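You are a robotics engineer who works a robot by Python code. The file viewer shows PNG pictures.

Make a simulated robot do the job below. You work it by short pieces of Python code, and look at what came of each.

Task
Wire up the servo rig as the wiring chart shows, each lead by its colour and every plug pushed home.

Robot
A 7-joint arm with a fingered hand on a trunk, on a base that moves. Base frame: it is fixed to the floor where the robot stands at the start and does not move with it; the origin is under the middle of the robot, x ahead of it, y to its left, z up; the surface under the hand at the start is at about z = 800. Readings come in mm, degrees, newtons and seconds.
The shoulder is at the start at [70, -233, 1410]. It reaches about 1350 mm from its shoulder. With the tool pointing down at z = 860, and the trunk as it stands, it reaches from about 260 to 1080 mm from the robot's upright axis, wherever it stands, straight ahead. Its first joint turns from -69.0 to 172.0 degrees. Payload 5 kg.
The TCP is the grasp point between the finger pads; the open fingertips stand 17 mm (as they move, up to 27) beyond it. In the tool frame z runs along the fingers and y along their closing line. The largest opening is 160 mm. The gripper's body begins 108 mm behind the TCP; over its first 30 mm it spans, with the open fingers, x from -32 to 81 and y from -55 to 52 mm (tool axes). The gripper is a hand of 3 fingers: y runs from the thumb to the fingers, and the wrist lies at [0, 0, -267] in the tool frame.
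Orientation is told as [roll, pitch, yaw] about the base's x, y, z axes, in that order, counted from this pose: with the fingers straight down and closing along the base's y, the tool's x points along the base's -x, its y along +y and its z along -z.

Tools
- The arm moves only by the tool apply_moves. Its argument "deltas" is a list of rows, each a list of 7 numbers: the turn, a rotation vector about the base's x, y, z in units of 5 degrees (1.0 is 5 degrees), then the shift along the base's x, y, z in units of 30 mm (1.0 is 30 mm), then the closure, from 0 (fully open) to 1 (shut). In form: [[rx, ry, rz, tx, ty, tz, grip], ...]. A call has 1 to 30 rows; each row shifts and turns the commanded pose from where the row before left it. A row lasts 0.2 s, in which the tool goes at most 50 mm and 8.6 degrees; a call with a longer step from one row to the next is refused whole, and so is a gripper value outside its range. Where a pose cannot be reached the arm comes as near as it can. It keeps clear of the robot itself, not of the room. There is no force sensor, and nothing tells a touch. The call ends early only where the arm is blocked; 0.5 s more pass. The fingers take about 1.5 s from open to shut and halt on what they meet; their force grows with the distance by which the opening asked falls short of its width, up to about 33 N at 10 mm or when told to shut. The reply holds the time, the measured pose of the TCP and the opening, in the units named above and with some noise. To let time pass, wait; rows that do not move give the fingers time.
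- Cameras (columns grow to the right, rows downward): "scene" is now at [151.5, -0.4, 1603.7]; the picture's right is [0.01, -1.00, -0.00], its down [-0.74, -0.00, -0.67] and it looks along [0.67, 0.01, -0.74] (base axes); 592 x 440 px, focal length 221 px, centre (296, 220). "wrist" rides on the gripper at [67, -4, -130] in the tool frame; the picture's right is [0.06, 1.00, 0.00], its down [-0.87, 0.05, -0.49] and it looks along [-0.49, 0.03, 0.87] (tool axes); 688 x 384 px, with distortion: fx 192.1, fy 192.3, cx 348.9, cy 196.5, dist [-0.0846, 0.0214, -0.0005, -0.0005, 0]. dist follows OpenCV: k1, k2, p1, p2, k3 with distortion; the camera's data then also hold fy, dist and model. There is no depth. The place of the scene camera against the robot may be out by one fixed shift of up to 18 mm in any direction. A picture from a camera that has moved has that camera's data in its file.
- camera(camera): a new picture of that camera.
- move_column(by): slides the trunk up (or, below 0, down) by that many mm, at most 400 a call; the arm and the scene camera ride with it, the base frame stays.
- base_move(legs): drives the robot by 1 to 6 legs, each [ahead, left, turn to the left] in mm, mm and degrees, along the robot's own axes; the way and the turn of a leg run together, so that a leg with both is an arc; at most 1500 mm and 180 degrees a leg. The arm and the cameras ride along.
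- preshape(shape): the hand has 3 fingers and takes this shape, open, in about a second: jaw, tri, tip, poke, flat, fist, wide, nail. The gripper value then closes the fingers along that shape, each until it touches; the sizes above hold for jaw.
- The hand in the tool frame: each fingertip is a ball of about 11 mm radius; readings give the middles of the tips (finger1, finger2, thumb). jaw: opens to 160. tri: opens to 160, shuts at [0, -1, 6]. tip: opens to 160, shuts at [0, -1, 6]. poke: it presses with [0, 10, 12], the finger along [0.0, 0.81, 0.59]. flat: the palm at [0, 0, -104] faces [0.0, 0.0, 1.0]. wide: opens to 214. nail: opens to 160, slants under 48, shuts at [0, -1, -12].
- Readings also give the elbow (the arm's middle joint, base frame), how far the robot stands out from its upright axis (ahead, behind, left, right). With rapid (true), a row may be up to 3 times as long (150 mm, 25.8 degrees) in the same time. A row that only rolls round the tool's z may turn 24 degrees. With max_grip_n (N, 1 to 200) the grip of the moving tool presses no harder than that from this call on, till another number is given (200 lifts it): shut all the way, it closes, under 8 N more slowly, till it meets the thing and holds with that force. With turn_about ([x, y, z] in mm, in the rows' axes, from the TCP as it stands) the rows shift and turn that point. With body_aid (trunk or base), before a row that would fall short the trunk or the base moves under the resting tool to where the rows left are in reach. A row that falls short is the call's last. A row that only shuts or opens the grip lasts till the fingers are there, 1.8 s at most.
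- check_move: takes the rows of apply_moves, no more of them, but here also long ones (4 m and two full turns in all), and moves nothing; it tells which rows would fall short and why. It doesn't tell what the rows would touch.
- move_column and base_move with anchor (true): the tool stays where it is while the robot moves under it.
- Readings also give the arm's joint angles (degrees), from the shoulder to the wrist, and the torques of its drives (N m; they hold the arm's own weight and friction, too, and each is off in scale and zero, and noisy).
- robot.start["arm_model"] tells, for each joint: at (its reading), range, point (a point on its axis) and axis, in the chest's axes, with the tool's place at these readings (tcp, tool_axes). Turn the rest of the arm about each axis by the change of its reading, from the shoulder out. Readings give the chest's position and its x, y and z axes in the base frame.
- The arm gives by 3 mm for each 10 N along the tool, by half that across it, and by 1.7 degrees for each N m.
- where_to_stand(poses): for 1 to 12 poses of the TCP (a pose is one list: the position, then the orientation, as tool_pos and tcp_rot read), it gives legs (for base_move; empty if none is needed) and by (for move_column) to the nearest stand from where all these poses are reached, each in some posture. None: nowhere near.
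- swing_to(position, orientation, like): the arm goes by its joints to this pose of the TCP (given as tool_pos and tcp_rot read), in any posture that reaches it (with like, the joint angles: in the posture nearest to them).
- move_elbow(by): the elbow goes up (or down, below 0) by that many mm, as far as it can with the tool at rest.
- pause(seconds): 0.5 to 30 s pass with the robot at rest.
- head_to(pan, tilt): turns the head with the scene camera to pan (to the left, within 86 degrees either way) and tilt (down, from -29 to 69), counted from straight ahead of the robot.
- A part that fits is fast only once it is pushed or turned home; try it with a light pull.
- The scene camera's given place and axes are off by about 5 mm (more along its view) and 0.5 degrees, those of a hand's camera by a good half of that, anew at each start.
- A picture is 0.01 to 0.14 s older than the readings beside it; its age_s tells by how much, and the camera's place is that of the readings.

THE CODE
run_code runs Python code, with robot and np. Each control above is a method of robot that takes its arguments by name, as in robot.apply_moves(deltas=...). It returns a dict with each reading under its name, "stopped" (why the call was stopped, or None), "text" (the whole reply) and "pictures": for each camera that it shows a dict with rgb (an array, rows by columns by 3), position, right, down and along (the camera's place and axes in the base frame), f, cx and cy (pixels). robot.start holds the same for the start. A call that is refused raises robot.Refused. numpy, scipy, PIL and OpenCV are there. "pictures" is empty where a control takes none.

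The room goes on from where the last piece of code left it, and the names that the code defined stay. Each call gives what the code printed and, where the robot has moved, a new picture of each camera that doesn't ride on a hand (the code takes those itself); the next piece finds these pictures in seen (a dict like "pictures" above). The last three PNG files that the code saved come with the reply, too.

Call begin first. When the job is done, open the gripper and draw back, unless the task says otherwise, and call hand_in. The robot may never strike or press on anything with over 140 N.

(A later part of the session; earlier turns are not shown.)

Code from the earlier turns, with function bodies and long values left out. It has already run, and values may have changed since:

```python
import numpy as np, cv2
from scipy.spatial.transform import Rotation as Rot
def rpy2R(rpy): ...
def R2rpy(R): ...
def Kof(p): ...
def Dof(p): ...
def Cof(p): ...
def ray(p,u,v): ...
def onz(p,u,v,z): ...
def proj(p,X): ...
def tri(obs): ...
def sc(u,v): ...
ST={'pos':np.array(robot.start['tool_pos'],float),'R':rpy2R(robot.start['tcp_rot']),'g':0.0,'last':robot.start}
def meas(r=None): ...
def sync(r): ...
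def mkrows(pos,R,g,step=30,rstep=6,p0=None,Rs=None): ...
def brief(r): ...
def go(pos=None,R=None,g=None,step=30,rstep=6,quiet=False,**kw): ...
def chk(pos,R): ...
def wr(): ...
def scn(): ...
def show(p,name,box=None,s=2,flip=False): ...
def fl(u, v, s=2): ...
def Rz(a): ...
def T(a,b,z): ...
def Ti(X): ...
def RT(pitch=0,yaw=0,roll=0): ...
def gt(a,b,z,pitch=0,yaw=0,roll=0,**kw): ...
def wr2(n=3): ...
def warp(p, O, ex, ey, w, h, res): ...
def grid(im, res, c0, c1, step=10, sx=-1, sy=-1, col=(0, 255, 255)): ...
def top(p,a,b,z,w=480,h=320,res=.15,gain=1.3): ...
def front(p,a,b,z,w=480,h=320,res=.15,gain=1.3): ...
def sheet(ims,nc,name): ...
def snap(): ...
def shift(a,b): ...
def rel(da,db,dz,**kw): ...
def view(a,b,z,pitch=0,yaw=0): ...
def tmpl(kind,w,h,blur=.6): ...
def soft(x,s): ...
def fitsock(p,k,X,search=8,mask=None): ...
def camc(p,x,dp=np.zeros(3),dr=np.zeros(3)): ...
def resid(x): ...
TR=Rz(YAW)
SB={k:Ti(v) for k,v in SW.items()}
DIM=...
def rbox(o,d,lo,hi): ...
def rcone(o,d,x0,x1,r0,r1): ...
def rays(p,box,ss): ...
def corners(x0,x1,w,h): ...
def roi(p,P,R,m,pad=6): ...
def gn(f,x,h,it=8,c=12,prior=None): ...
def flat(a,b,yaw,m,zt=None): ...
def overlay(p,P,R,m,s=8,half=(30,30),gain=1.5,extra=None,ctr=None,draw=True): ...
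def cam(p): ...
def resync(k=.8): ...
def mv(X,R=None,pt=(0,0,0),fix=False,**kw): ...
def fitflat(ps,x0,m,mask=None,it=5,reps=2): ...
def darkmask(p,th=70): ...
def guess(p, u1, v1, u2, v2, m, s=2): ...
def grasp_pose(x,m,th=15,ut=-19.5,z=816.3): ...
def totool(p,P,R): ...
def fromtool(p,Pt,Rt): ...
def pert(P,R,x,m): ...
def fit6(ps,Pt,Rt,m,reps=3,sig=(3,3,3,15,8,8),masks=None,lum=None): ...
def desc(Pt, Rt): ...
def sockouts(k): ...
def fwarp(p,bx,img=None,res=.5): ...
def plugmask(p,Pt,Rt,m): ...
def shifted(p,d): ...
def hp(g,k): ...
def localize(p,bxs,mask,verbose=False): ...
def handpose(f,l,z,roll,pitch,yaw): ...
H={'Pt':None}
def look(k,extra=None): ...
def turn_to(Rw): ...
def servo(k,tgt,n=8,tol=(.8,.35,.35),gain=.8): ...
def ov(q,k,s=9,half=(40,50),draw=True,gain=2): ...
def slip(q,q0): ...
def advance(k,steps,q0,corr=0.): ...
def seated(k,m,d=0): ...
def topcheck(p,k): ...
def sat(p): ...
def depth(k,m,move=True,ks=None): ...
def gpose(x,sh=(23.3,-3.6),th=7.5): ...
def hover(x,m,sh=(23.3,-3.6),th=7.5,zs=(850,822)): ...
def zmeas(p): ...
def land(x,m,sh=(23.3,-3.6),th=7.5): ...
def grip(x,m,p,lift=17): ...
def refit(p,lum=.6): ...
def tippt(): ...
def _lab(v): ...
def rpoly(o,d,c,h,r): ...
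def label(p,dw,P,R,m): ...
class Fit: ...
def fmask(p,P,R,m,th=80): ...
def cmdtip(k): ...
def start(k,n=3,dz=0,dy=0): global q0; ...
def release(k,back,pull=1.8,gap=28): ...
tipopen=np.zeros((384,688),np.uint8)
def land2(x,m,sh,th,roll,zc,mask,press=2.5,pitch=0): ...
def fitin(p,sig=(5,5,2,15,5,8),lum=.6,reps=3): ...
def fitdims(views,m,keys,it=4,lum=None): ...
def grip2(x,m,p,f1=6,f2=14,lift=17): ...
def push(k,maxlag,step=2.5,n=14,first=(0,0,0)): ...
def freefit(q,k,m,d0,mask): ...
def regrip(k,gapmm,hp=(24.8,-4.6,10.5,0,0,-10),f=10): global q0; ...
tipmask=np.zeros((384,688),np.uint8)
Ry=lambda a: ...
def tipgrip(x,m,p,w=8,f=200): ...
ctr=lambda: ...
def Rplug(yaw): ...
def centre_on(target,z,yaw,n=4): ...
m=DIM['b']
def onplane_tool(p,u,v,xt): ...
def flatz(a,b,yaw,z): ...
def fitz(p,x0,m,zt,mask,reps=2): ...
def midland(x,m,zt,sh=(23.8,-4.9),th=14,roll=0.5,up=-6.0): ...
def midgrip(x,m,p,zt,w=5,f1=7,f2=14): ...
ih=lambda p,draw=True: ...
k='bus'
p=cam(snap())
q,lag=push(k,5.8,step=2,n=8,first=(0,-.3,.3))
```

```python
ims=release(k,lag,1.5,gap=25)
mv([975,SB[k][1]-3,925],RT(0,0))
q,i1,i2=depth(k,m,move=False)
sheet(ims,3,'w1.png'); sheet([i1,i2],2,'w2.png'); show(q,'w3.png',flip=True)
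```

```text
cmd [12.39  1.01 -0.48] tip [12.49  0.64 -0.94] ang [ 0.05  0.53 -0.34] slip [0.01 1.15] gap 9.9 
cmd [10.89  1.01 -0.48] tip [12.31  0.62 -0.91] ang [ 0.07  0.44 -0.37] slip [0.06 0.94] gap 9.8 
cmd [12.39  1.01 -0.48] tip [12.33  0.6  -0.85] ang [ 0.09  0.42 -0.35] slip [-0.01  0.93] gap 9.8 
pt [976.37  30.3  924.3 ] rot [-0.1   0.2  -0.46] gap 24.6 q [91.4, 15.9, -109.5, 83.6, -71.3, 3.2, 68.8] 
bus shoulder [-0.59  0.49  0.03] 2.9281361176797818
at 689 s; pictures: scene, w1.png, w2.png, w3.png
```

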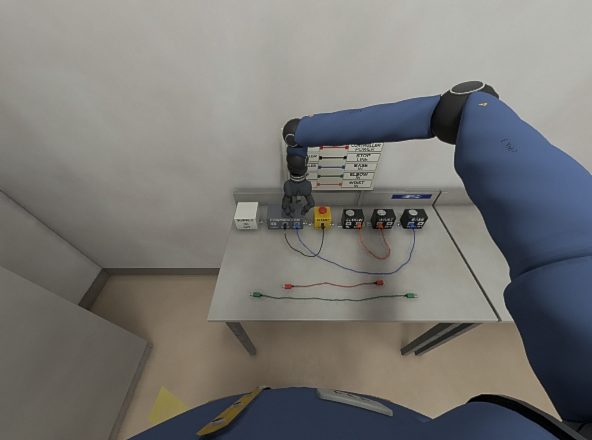

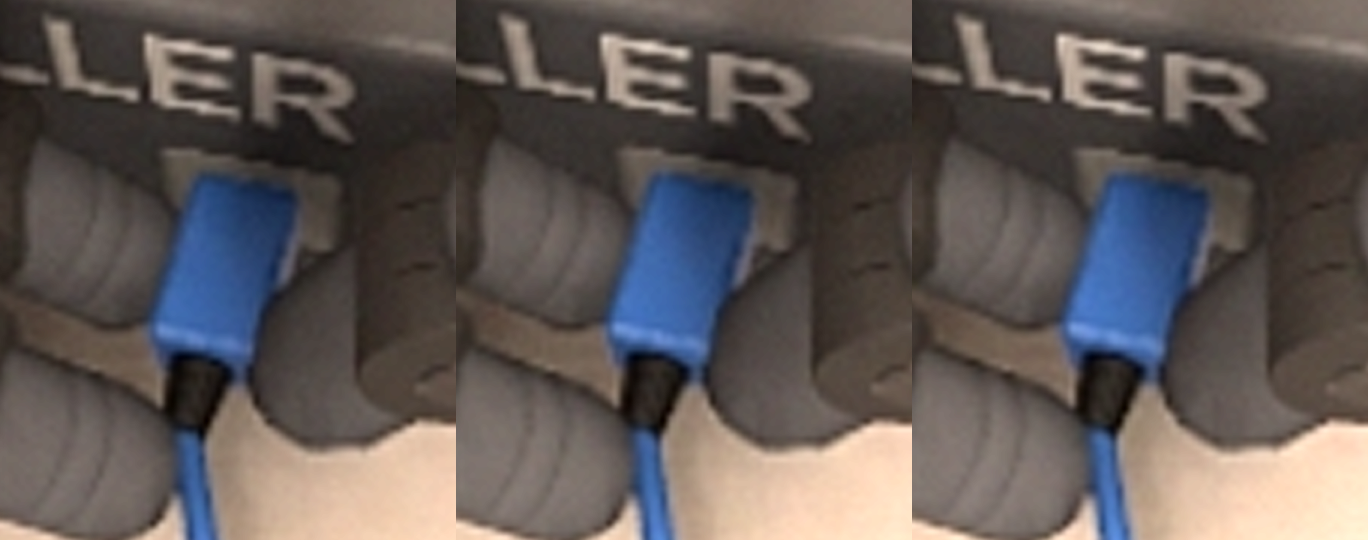

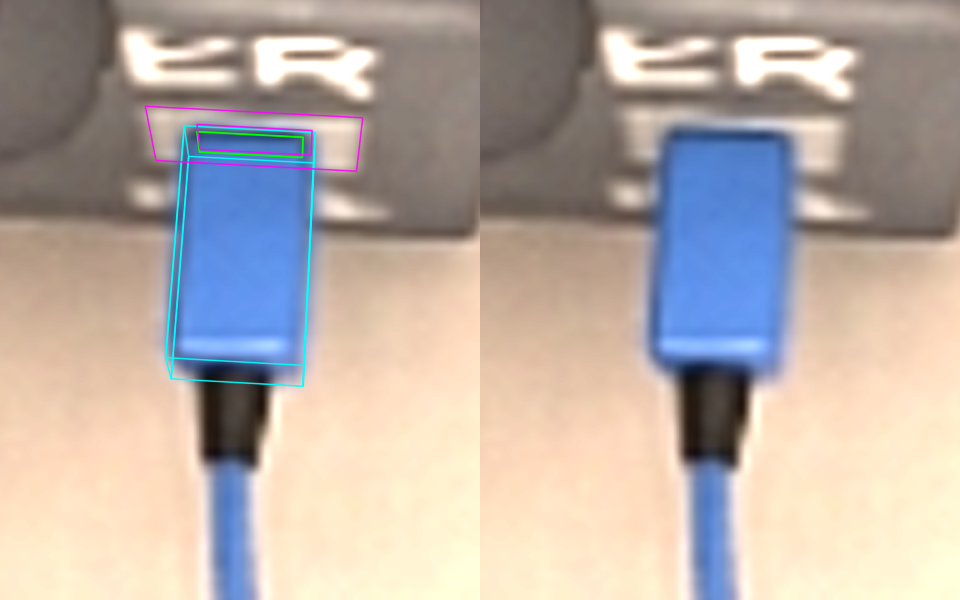

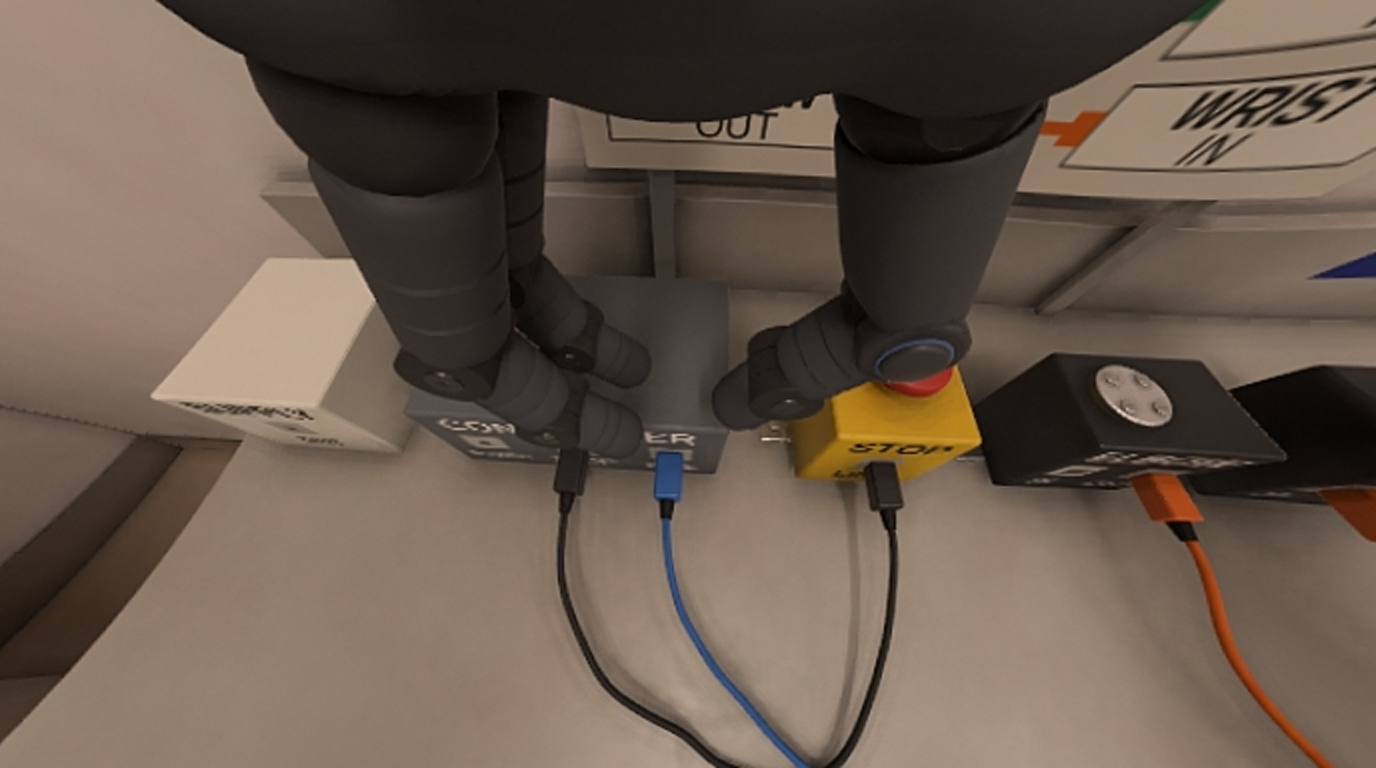

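```python
m=DIM['g']
mv([900,60,935],RT(0,20),step=25)
go(g=1-27/160,max_grip_n=200,quiet=True)
xg=np.array([652,199,85.])
G,y=gpose(xg,(23.3,-4.7),14)
mv([G[0],G[1],900],RT(0,y,.5),step=25,rstep=7)
mv([G[0],G[1],860],RT(0,y,.5),step=20,fix=True)
p=cam(snap()); show(p,'w1.png',flip=True)
xg,e=fitflat([p],xg,m,tipopen,reps=3); print(xg,e)
P,R=flat(*xg,m)
sheet([overlay(p,P,R,m,8,(35,45),2),overlay(p,P,R,m,8,(35,45),2,draw=False)],2,'w2.png')
```

```text
pt [900.17  60.31 934.1 ] rot [-0.1  -0.3  20.04] gap 24.6 q [94.0, 15.4, -112.8, 94.7, -67.9, 1.5, 59.3] 
pt [651.61 175.94 901.4 ] rot [ 0.4   0.3  98.64] gap 25.6 q [95.2, 0.7, -117.4, 115.1, -63.2, -6.2, 13.2] 
pt [650.79 177.18 859.9 ] rot [ 0.6   0.   99.14] gap 25.6 q [91.9, 0.2, -119.5, 112.7, -62.0, -8.9, 10.9] 
[651.94 201.3   82.26] 1.40934412060095
at 695 s; pictures: scene, w1.png, w2.png
```

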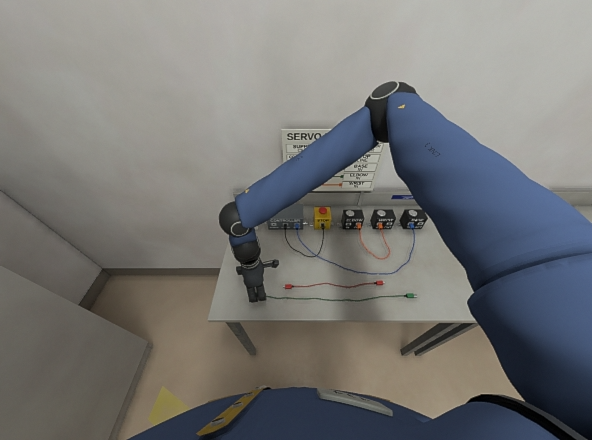

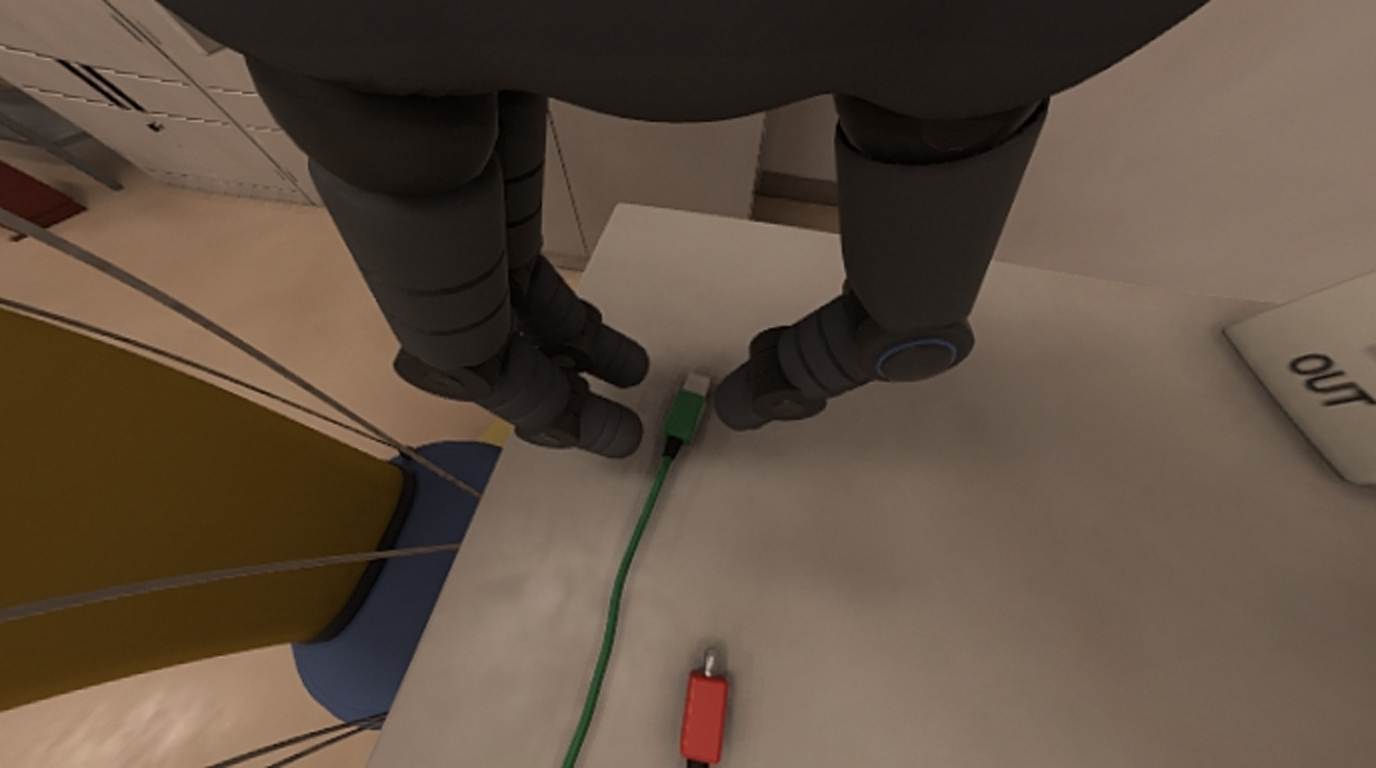

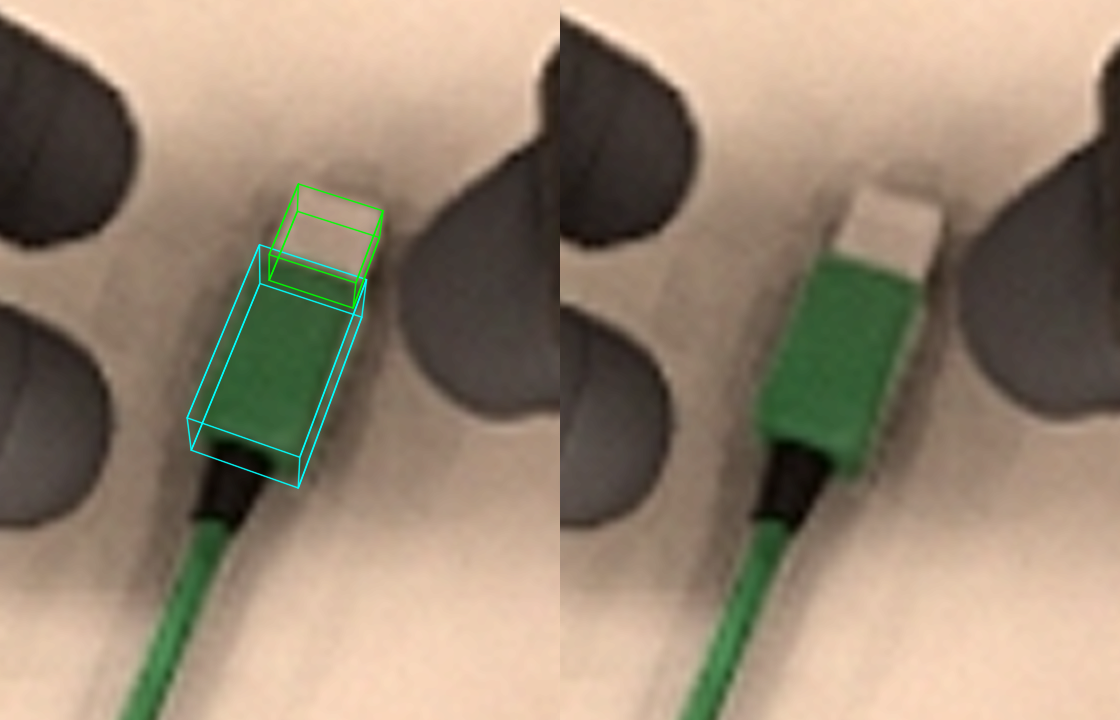

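```python
xr,e=fitflat([p],[684,82,93],DIM['r'],tipopen,reps=3); print('red',xr,e)
xg,p=land2(xg,m,(23.3,-4.7),14,0.5,819.0,tipopen,1.8)
pa,pb=tipgrip(xg,m,p,8.3,8)
fitin(pb,sig=(4,4,1.5,10,4,8))
sheet([ih(pa,False),ih(pb),ih(pb,False)],3,'w2.png')
```

```text
red [682.8   83.62  92.62] 3.1328189164258196
pt [649.57 177.79 840.6 ] rot [ 0.1   0.   96.24] gap 25.6 q [90.0, -0.1, -120.2, 111.5, -61.7, -10.7, 13.0] 
pt [651.44 176.78 822.4 ] rot [ 0.2   0.   95.74] gap 25.6 q [88.6, -0.1, -121.0, 110.1, -61.1, -11.5, 12.3] 
 err [-1.22 -0.12] 822.6992601590946 [ 23.35  -3.42 -17.06  -0.29  -0.13 -13.66]
 err [-0.96 -0.03] 822.9677974379767 [ 23.39  -3.74 -17.31  -0.26  -0.08 -13.81]
 err [0.2  0.49] 823.19843337645 [ 23.76  -5.   -16.79  -0.28  -0.04 -13.91]
 down 818.4391202431625 [ 23.22  -4.99 -11.86  -0.29  -0.06 -13.86] [[15.3, 22.9, 7.0], [-15.8, 23.4, 7.0], [0.0, -25.1, 5.2]]
 shut 818.2404576925392 8.7 [[14.9, 14.6, 5.9], [-15.0, 14.4, 6.2], [-0.1, -15.6, 4.9]]
7.1 [[14.9, 14.6, 5.9], [-15.9, 14.0, 7.2], [-0.1, -15.6, 4.9]]
6.9 [[14.9, 14.6, 5.9], [-15.9, 14.0, 7.2], [-0.1, -15.6, 4.9]]
6.5 [[14.9, 14.6, 5.9], [-15.9, 14.0, 7.2], [0.3, -17.4, 5.2]]
 guess [ 23.22  -4.99 -12.54  -0.29  -0.06 -13.86]
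 in hand [ 24.03  -6.27 -12.96   0.12  -1.54 -13.67] 2.3928307480800126
at 705 s; pictures: scene, w2.png
```

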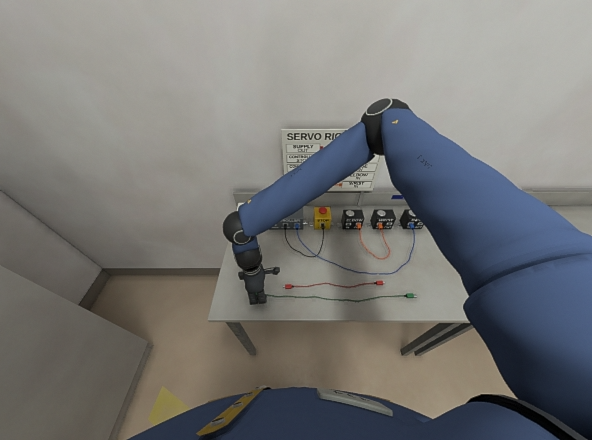

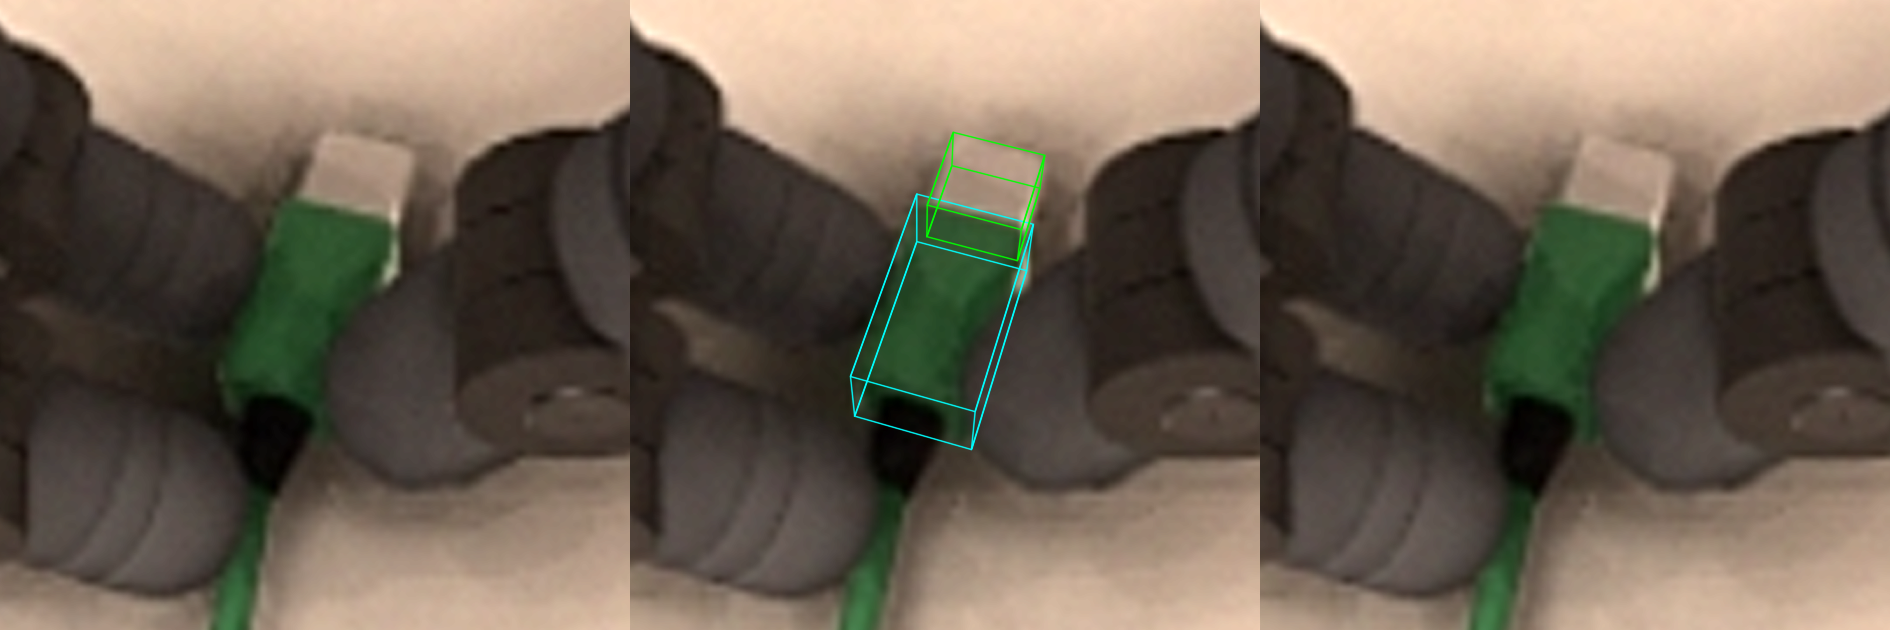

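```python
c0=Ti(ST['pos']+ST['R']@ctr()); print(c0)
mv([c0[0]+2,c0[1]-4,828],None,ctr(),step=5)
mv([684,125,830],Rplug(92),ctr(),step=7,rstep=3)
p=cam(snap()); fitin(p,sig=(4,4,1,8,4,8))
xr,e=fitflat([p],[684,82,93],DIM['r'],tipmask|plugmask(p,H['Pt'],H['Rt'],m),reps=3); print('red',xr,e,ST['last']['fingertips'])
show(p,'w1.png',flip=True)
sheet([ih(p),overlay(p,*flat(*xr,DIM['r']),DIM['r'],7,(45,45),2)],2,'w2.png')
```

```text
[651.41 188.21 812.67]
pt [654.48 184.85 828.51] rot [ 0.1  -0.1  95.74] gap 6.5 q [89.9, 0.7, -119.9, 111.7, -62.0, -10.7, 13.0] 
pt [685.85 124.73 829.31] rot [  0.     1.4  105.44] gap 6.5 q [91.9, 5.8, -122.5, 113.2, -60.8, -10.6, -0.7] 
 in hand [ 24.02  -6.49 -13.46  -4.98   0.05 -14.17] 2.0447427137469147
red [684.38  81.56  93.34] 6.850965017768306 [[14.9, 13.5, 5.7], [-15.9, 14.0, 7.2], [0.3, -17.4, 5.2]]
at 712 s; pictures: scene, w1.png, w2.png
```

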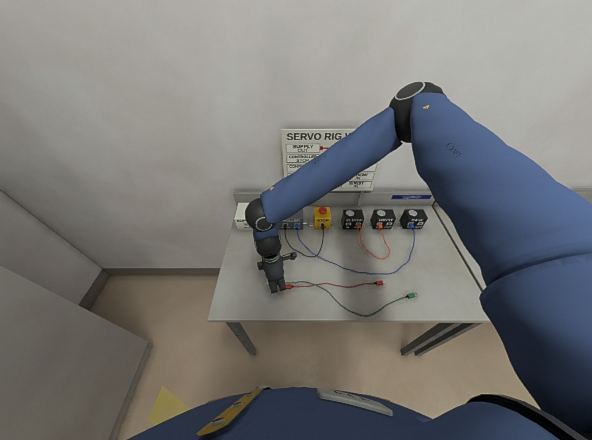

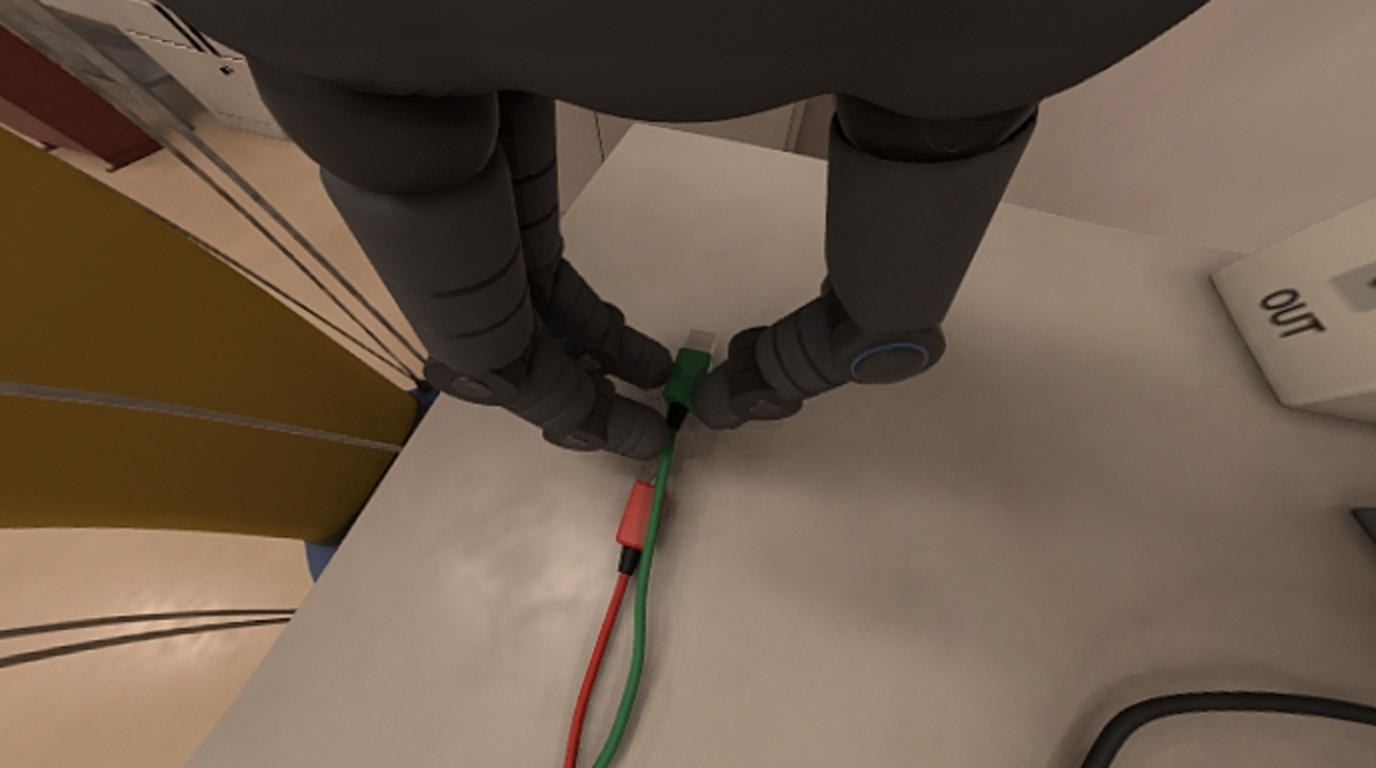

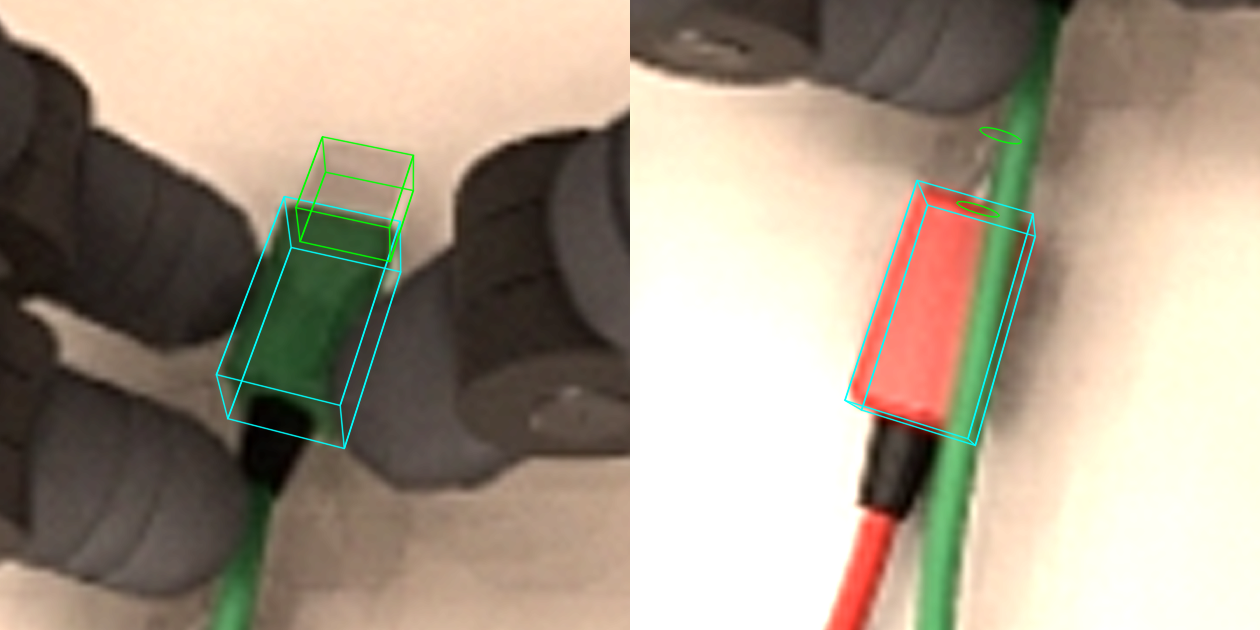

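```python
cr=np.array([684.9,68.8])
mv([cr[0],cr[1]-6,828],Rplug(93),ctr(),step=6,rstep=3)
mv([cr[0],cr[1],825],Rplug(93),ctr(),step=4,rstep=3)
p=cam(snap()); fitin(p,sig=(3,3,.8,6,3,6)); turn_to(Rplug(93))
p=centre_on(cr,823.0,93)
p=centre_on(cr,819.6,93,n=3)
p0=cam(snap()); P,R=fromtool(p0,H['Pt'],H['Rt']); print('centre',Ti(P+R@[-m['L']/2,0,0]),Rot.from_matrix(TR.T@R).as_euler('xyz',degrees=True),ST['last']['fingertips'])
show(p0,'w1.png',flip=True)
sheet([ih(p0),ih(p0,False)],2,'w2.png')
```

```text
pt [685.66  62.4  827.83] rot [  4.5   -1.   107.24] gap 6.5 q [92.0, 13.5, -123.5, 115.0, -58.5, -7.2, -9.4] 
pt [684.93  69.2  824.33] rot [  4.5   -1.   107.24] gap 6.5 q [91.6, 12.9, -123.4, 114.5, -58.6, -7.3, -9.2] 
 in hand [ 24.    -6.87 -13.35  -7.05  -0.26 -14.47] 2.8069831634728604
 c [685.62  68.51 825.58]
 c [684.05  68.86 822.57]
 c [685.36  69.2  823.75]
 c [685.36  69.2  823.75]
 c [685.32  68.32 819.75]
centre [685.38  68.29 819.75] [-0.49 -0.26 92.88] [[14.9, 13.5, 5.7], [-15.9, 14.0, 7.2], [0.3, -17.4, 5.2]]
at 726 s; pictures: scene, w1.png, w2.png
```

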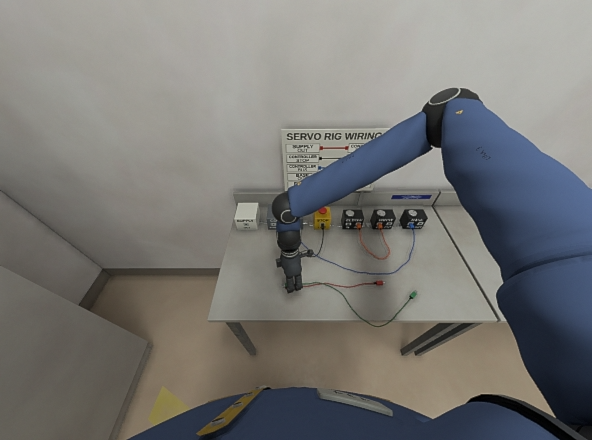

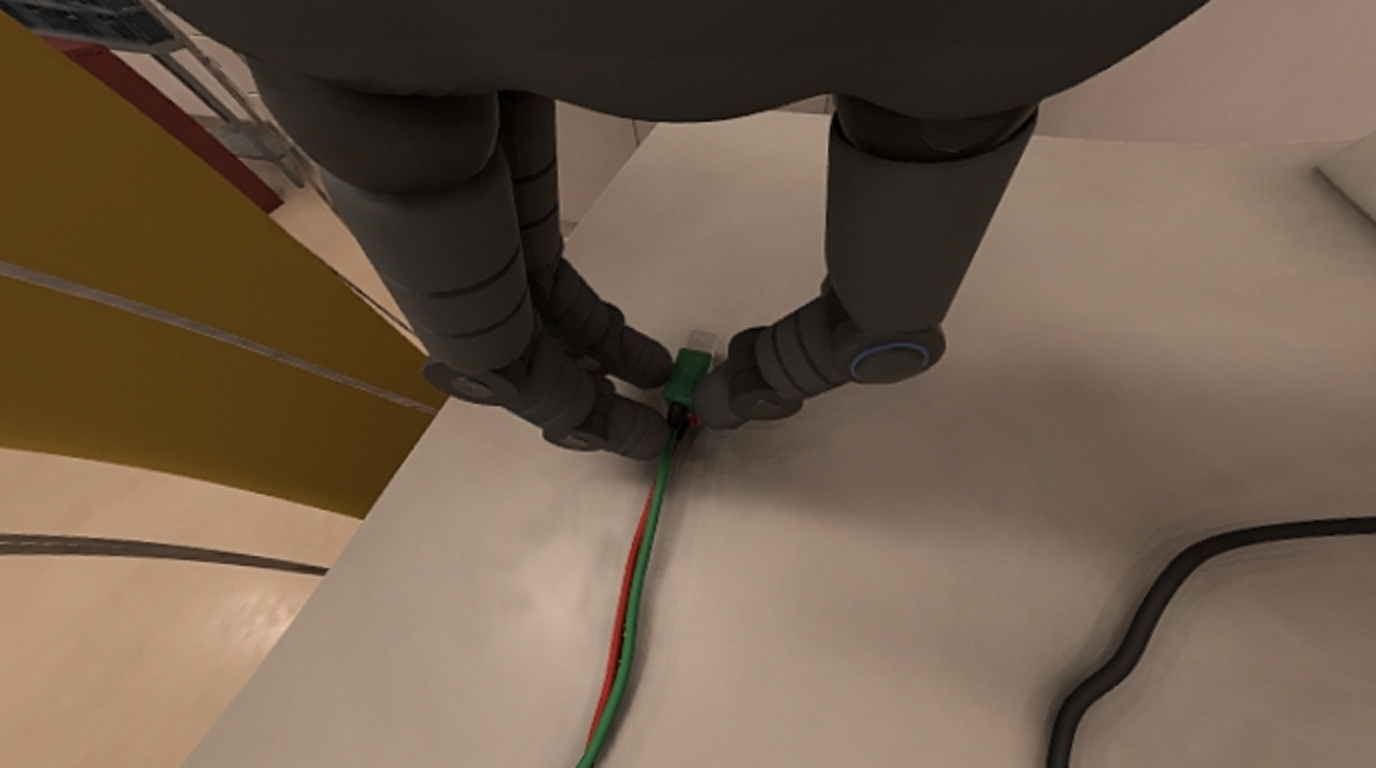

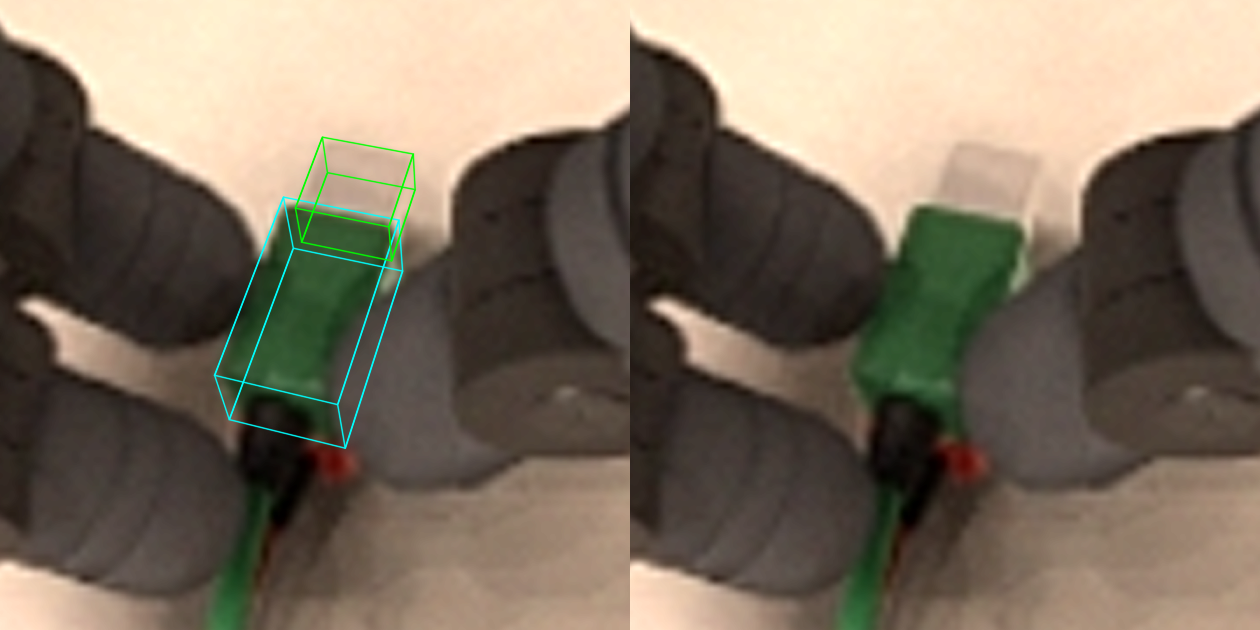

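```python
rel(0,0,-1.2,quiet=True,step=2)
r=go(g=1-27/160,max_grip_n=200,quiet=True); r=robot.pause(seconds=1); ST['last']=r
p=cam(snap()); xg,e=fitz(p,[684.7,81,93],m,814.0,tipopen,3); print(xg,e,r['fingertips'])
P,R=flat(*xg,m,814.0); i0=overlay(p,P,R,m,7,(45,45),2); i1=overlay(p,P,R,m,7,(45,45),2,draw=False)
sheet([i0,i1],2,'w2.png')
```

```text
[683.95  84.88  98.57] 4.478035816363998 [[14.8, 23.5, 6.2], [-15.0, 24.1, 6.1], [-0.1, -25.2, 4.9]]
at 732 s; pictures: scene, w2.png
```

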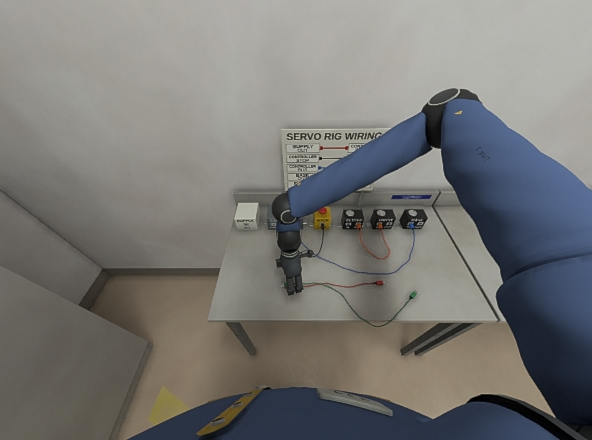

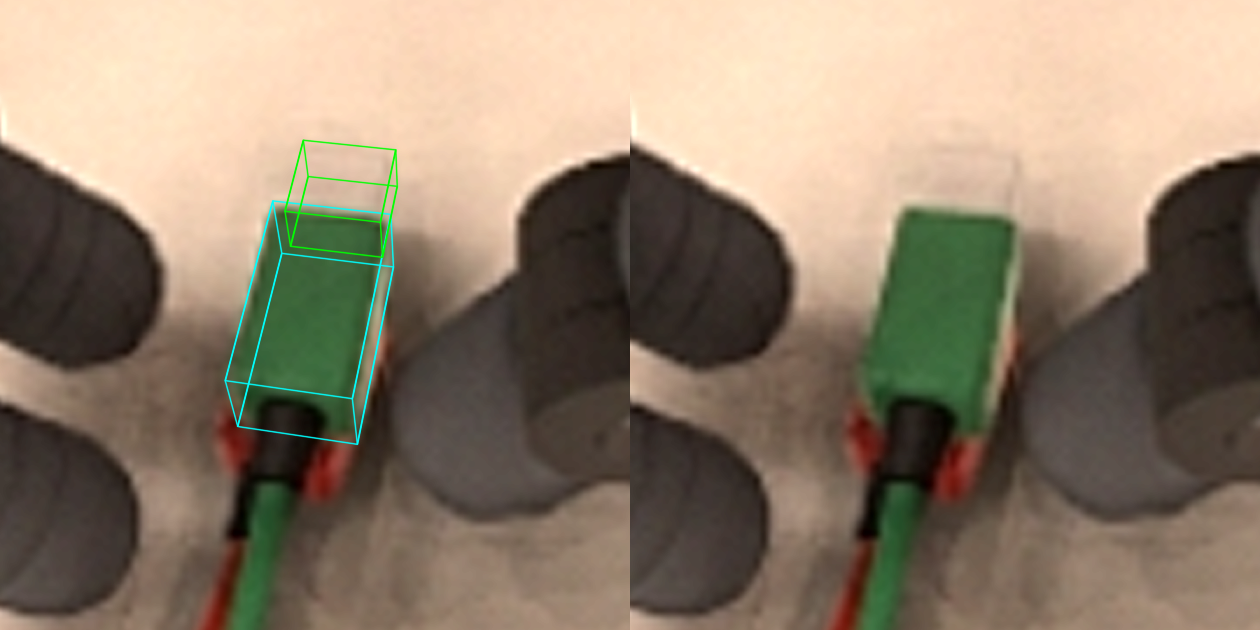

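```python
xg,p=midland(xg,m,814.0)
P,R=flat(*xg,m,814.0); i0=overlay(p,P,R,m,7,(45,45),2)
pa,pb=midgrip(xg,m,p,814.0)
fitin(pb,sig=(4,4,.7,8,4,8))
sheet([i0,ih(pa,False),ih(pb),ih(pb,False)],2,'w2.png')
```

```text
pt [687.39  61.79 827.2 ] rot [  0.6    0.1  112.54] gap 26.7 q [91.2, 11.6, -124.6, 115.2, -58.1, -12.6, -12.6] 
 err [-0.06 -1.48 -0.89] [683.1   84.36  98.71] [ 22.48  -4.27  -6.21  -0.36  -0.18 -13.87]
 err [-0.28  0.4  -0.74] [683.85  84.2   98.6 ] [ 24.28  -4.82  -6.94  -0.44  -0.11 -13.92]
 err [-0.09  0.27  0.45] [684.97  82.95  98.64] [ 24.09  -4.97  -5.71  -0.53  -0.22 -13.97]
 shut 825.2433209713025 11.2 [[15.0, 14.9, 6.6], [-15.4, 16.2, 6.2], [0.2, -15.0, 3.4]]
11.2 [[15.0, 14.9, 6.6], [-15.4, 16.2, 6.2], [0.2, -15.0, 3.4]]
9.5 [[14.8, 14.2, 6.3], [-14.7, 16.6, 6.2], [0.5, -14.5, 3.7]]
 guess [ 24.09  -4.97  -5.54  -0.53  -0.22 -13.97]
 in hand [ 24.92  -2.99  -5.55  -4.25  -0.37 -10.96] 2.3945159599687464
at 740 s; pictures: scene, w2.png
```

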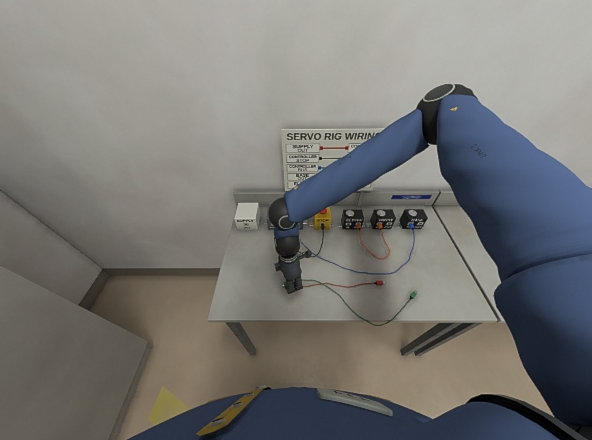

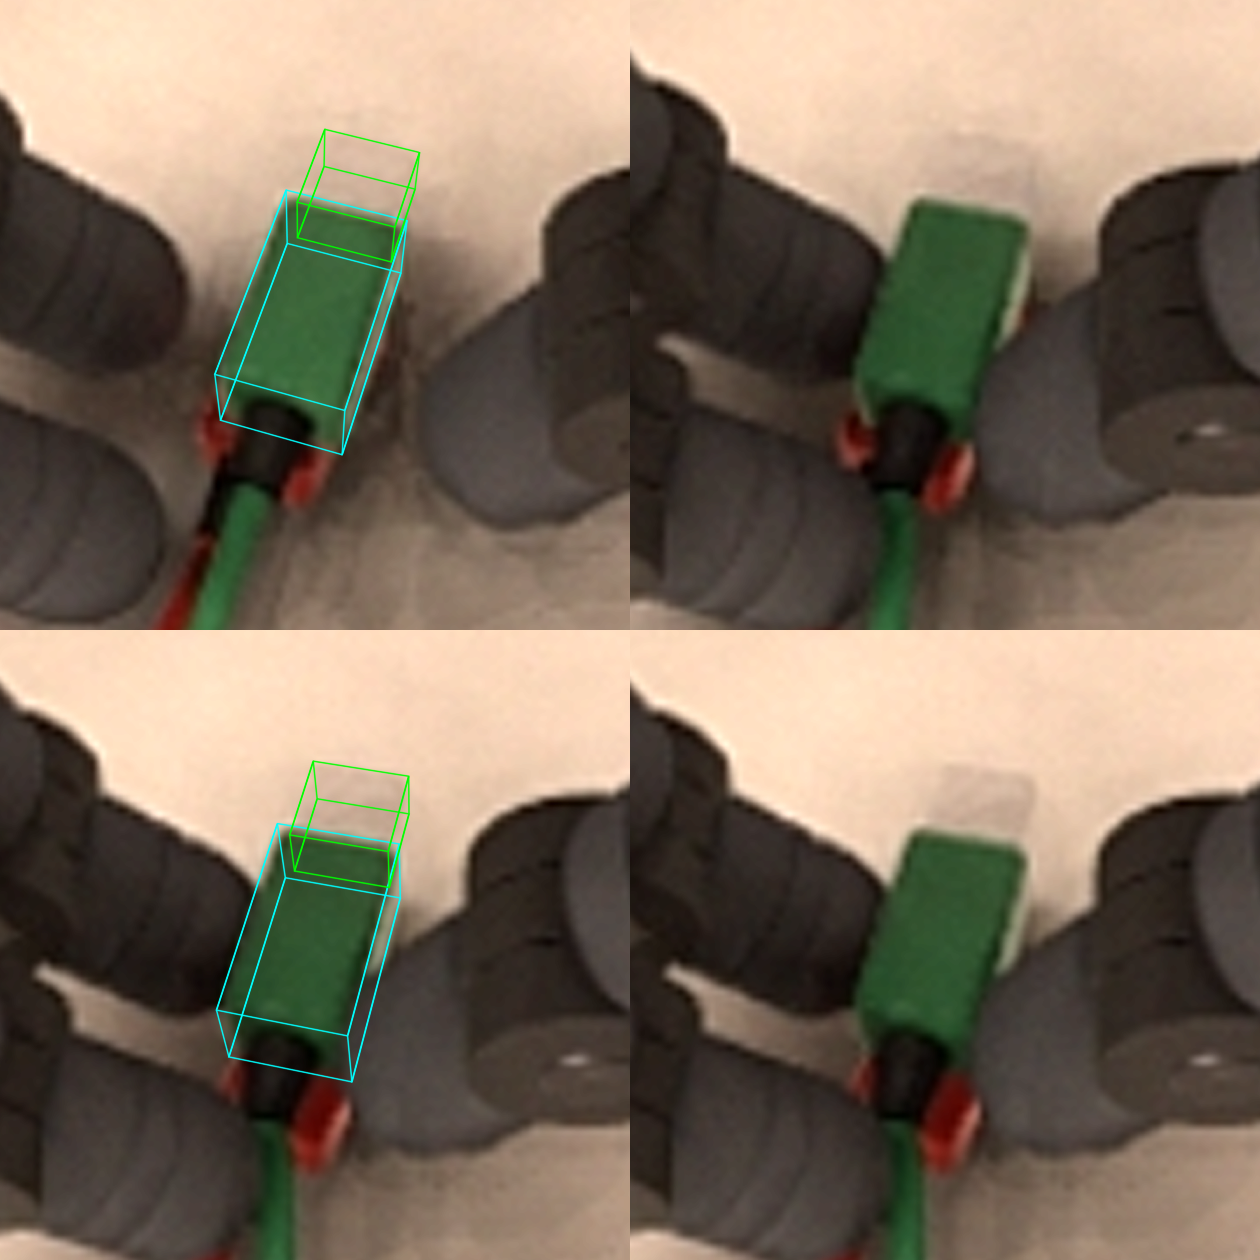

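```python
k='ein'
mv([700,68,880],None,ctr(),step=12)
mv([820,30,890],Rplug(65),ctr(),step=14,rstep=5)
mv([890,-80,890],Rplug(30),ctr(),step=14,rstep=5)
mv([905,-200,885],Rplug(0),ctr(),step=14,rstep=5)
p=cam(snap()); fitin(p,sig=(4,4,.7,5,3,8)); print(ST['last']['fingertips'])
mv(SB[k]+[-30,0,20],TR@H['Rt'].T,tippt(),step=10,rstep=4)
mv(SB[k]+[-17,0,0],TR@H['Rt'].T,tippt(),step=8,rstep=4,fix=True)
q=look(k); fitin(q,sig=(3,3,.5,3,2,5)); print(q['tip'],q['ang']); 
show(q,'w1.png',flip=True)
sheet([ov(q,k),ov(q,k,draw=False)],2,'w2.png')
```

```text
pt [699.48  67.41 878.77] rot [  0.6    0.   112.54] gap 9.5 q [95.5, 13.6, -121.7, 117.7, -60.7, -8.4, -11.9] 
pt [819.51  29.52 890.  ] rot [ 3.9  -0.7  76.24] gap 9.5 q [95.2, 20.3, -118.1, 105.7, -62.4, 1.3, 7.8] 
pt [888.91 -79.07 889.43] rot [ 3.7  -0.4  41.14] gap 9.5 q [93.3, 30.7, -115.3, 101.8, -64.2, 0.8, 29.2] 
pt [ 904.73 -199.67  882.03] rot [ 4.2  -0.4  11.14] gap 9.5 q [90.9, 41.7, -112.6, 101.6, -65.0, -1.5, 48.1] 
 in hand [ 24.94  -2.82  -5.18  -2.12  -0.75 -10.71] 4.780812240657348
[[14.8, 14.2, 6.3], [-14.7, 16.6, 6.2], [0.5, -14.5, 3.7]]
pt [ 949.13 -206.51  856.34] rot [ 2.2   0.4  11.14] gap 9.5 q [89.4, 39.4, -113.4, 97.1, -65.3, -1.9, 46.2] 
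pt [ 960.97 -207.18  841.2 ] rot [ 2.2   0.3  10.54] gap 9.5 q [88.1, 38.5, -113.4, 94.2, -64.4, -1.8, 45.1] 
 in hand [ 24.88  -2.97  -5.25  -2.58  -0.15 -10.57] 4.316035742077579
[-16.94  -0.65   0.17] [-0.06 -0.01 -0.2 ]
at 751 s; pictures: scene, w1.png, w2.png
```

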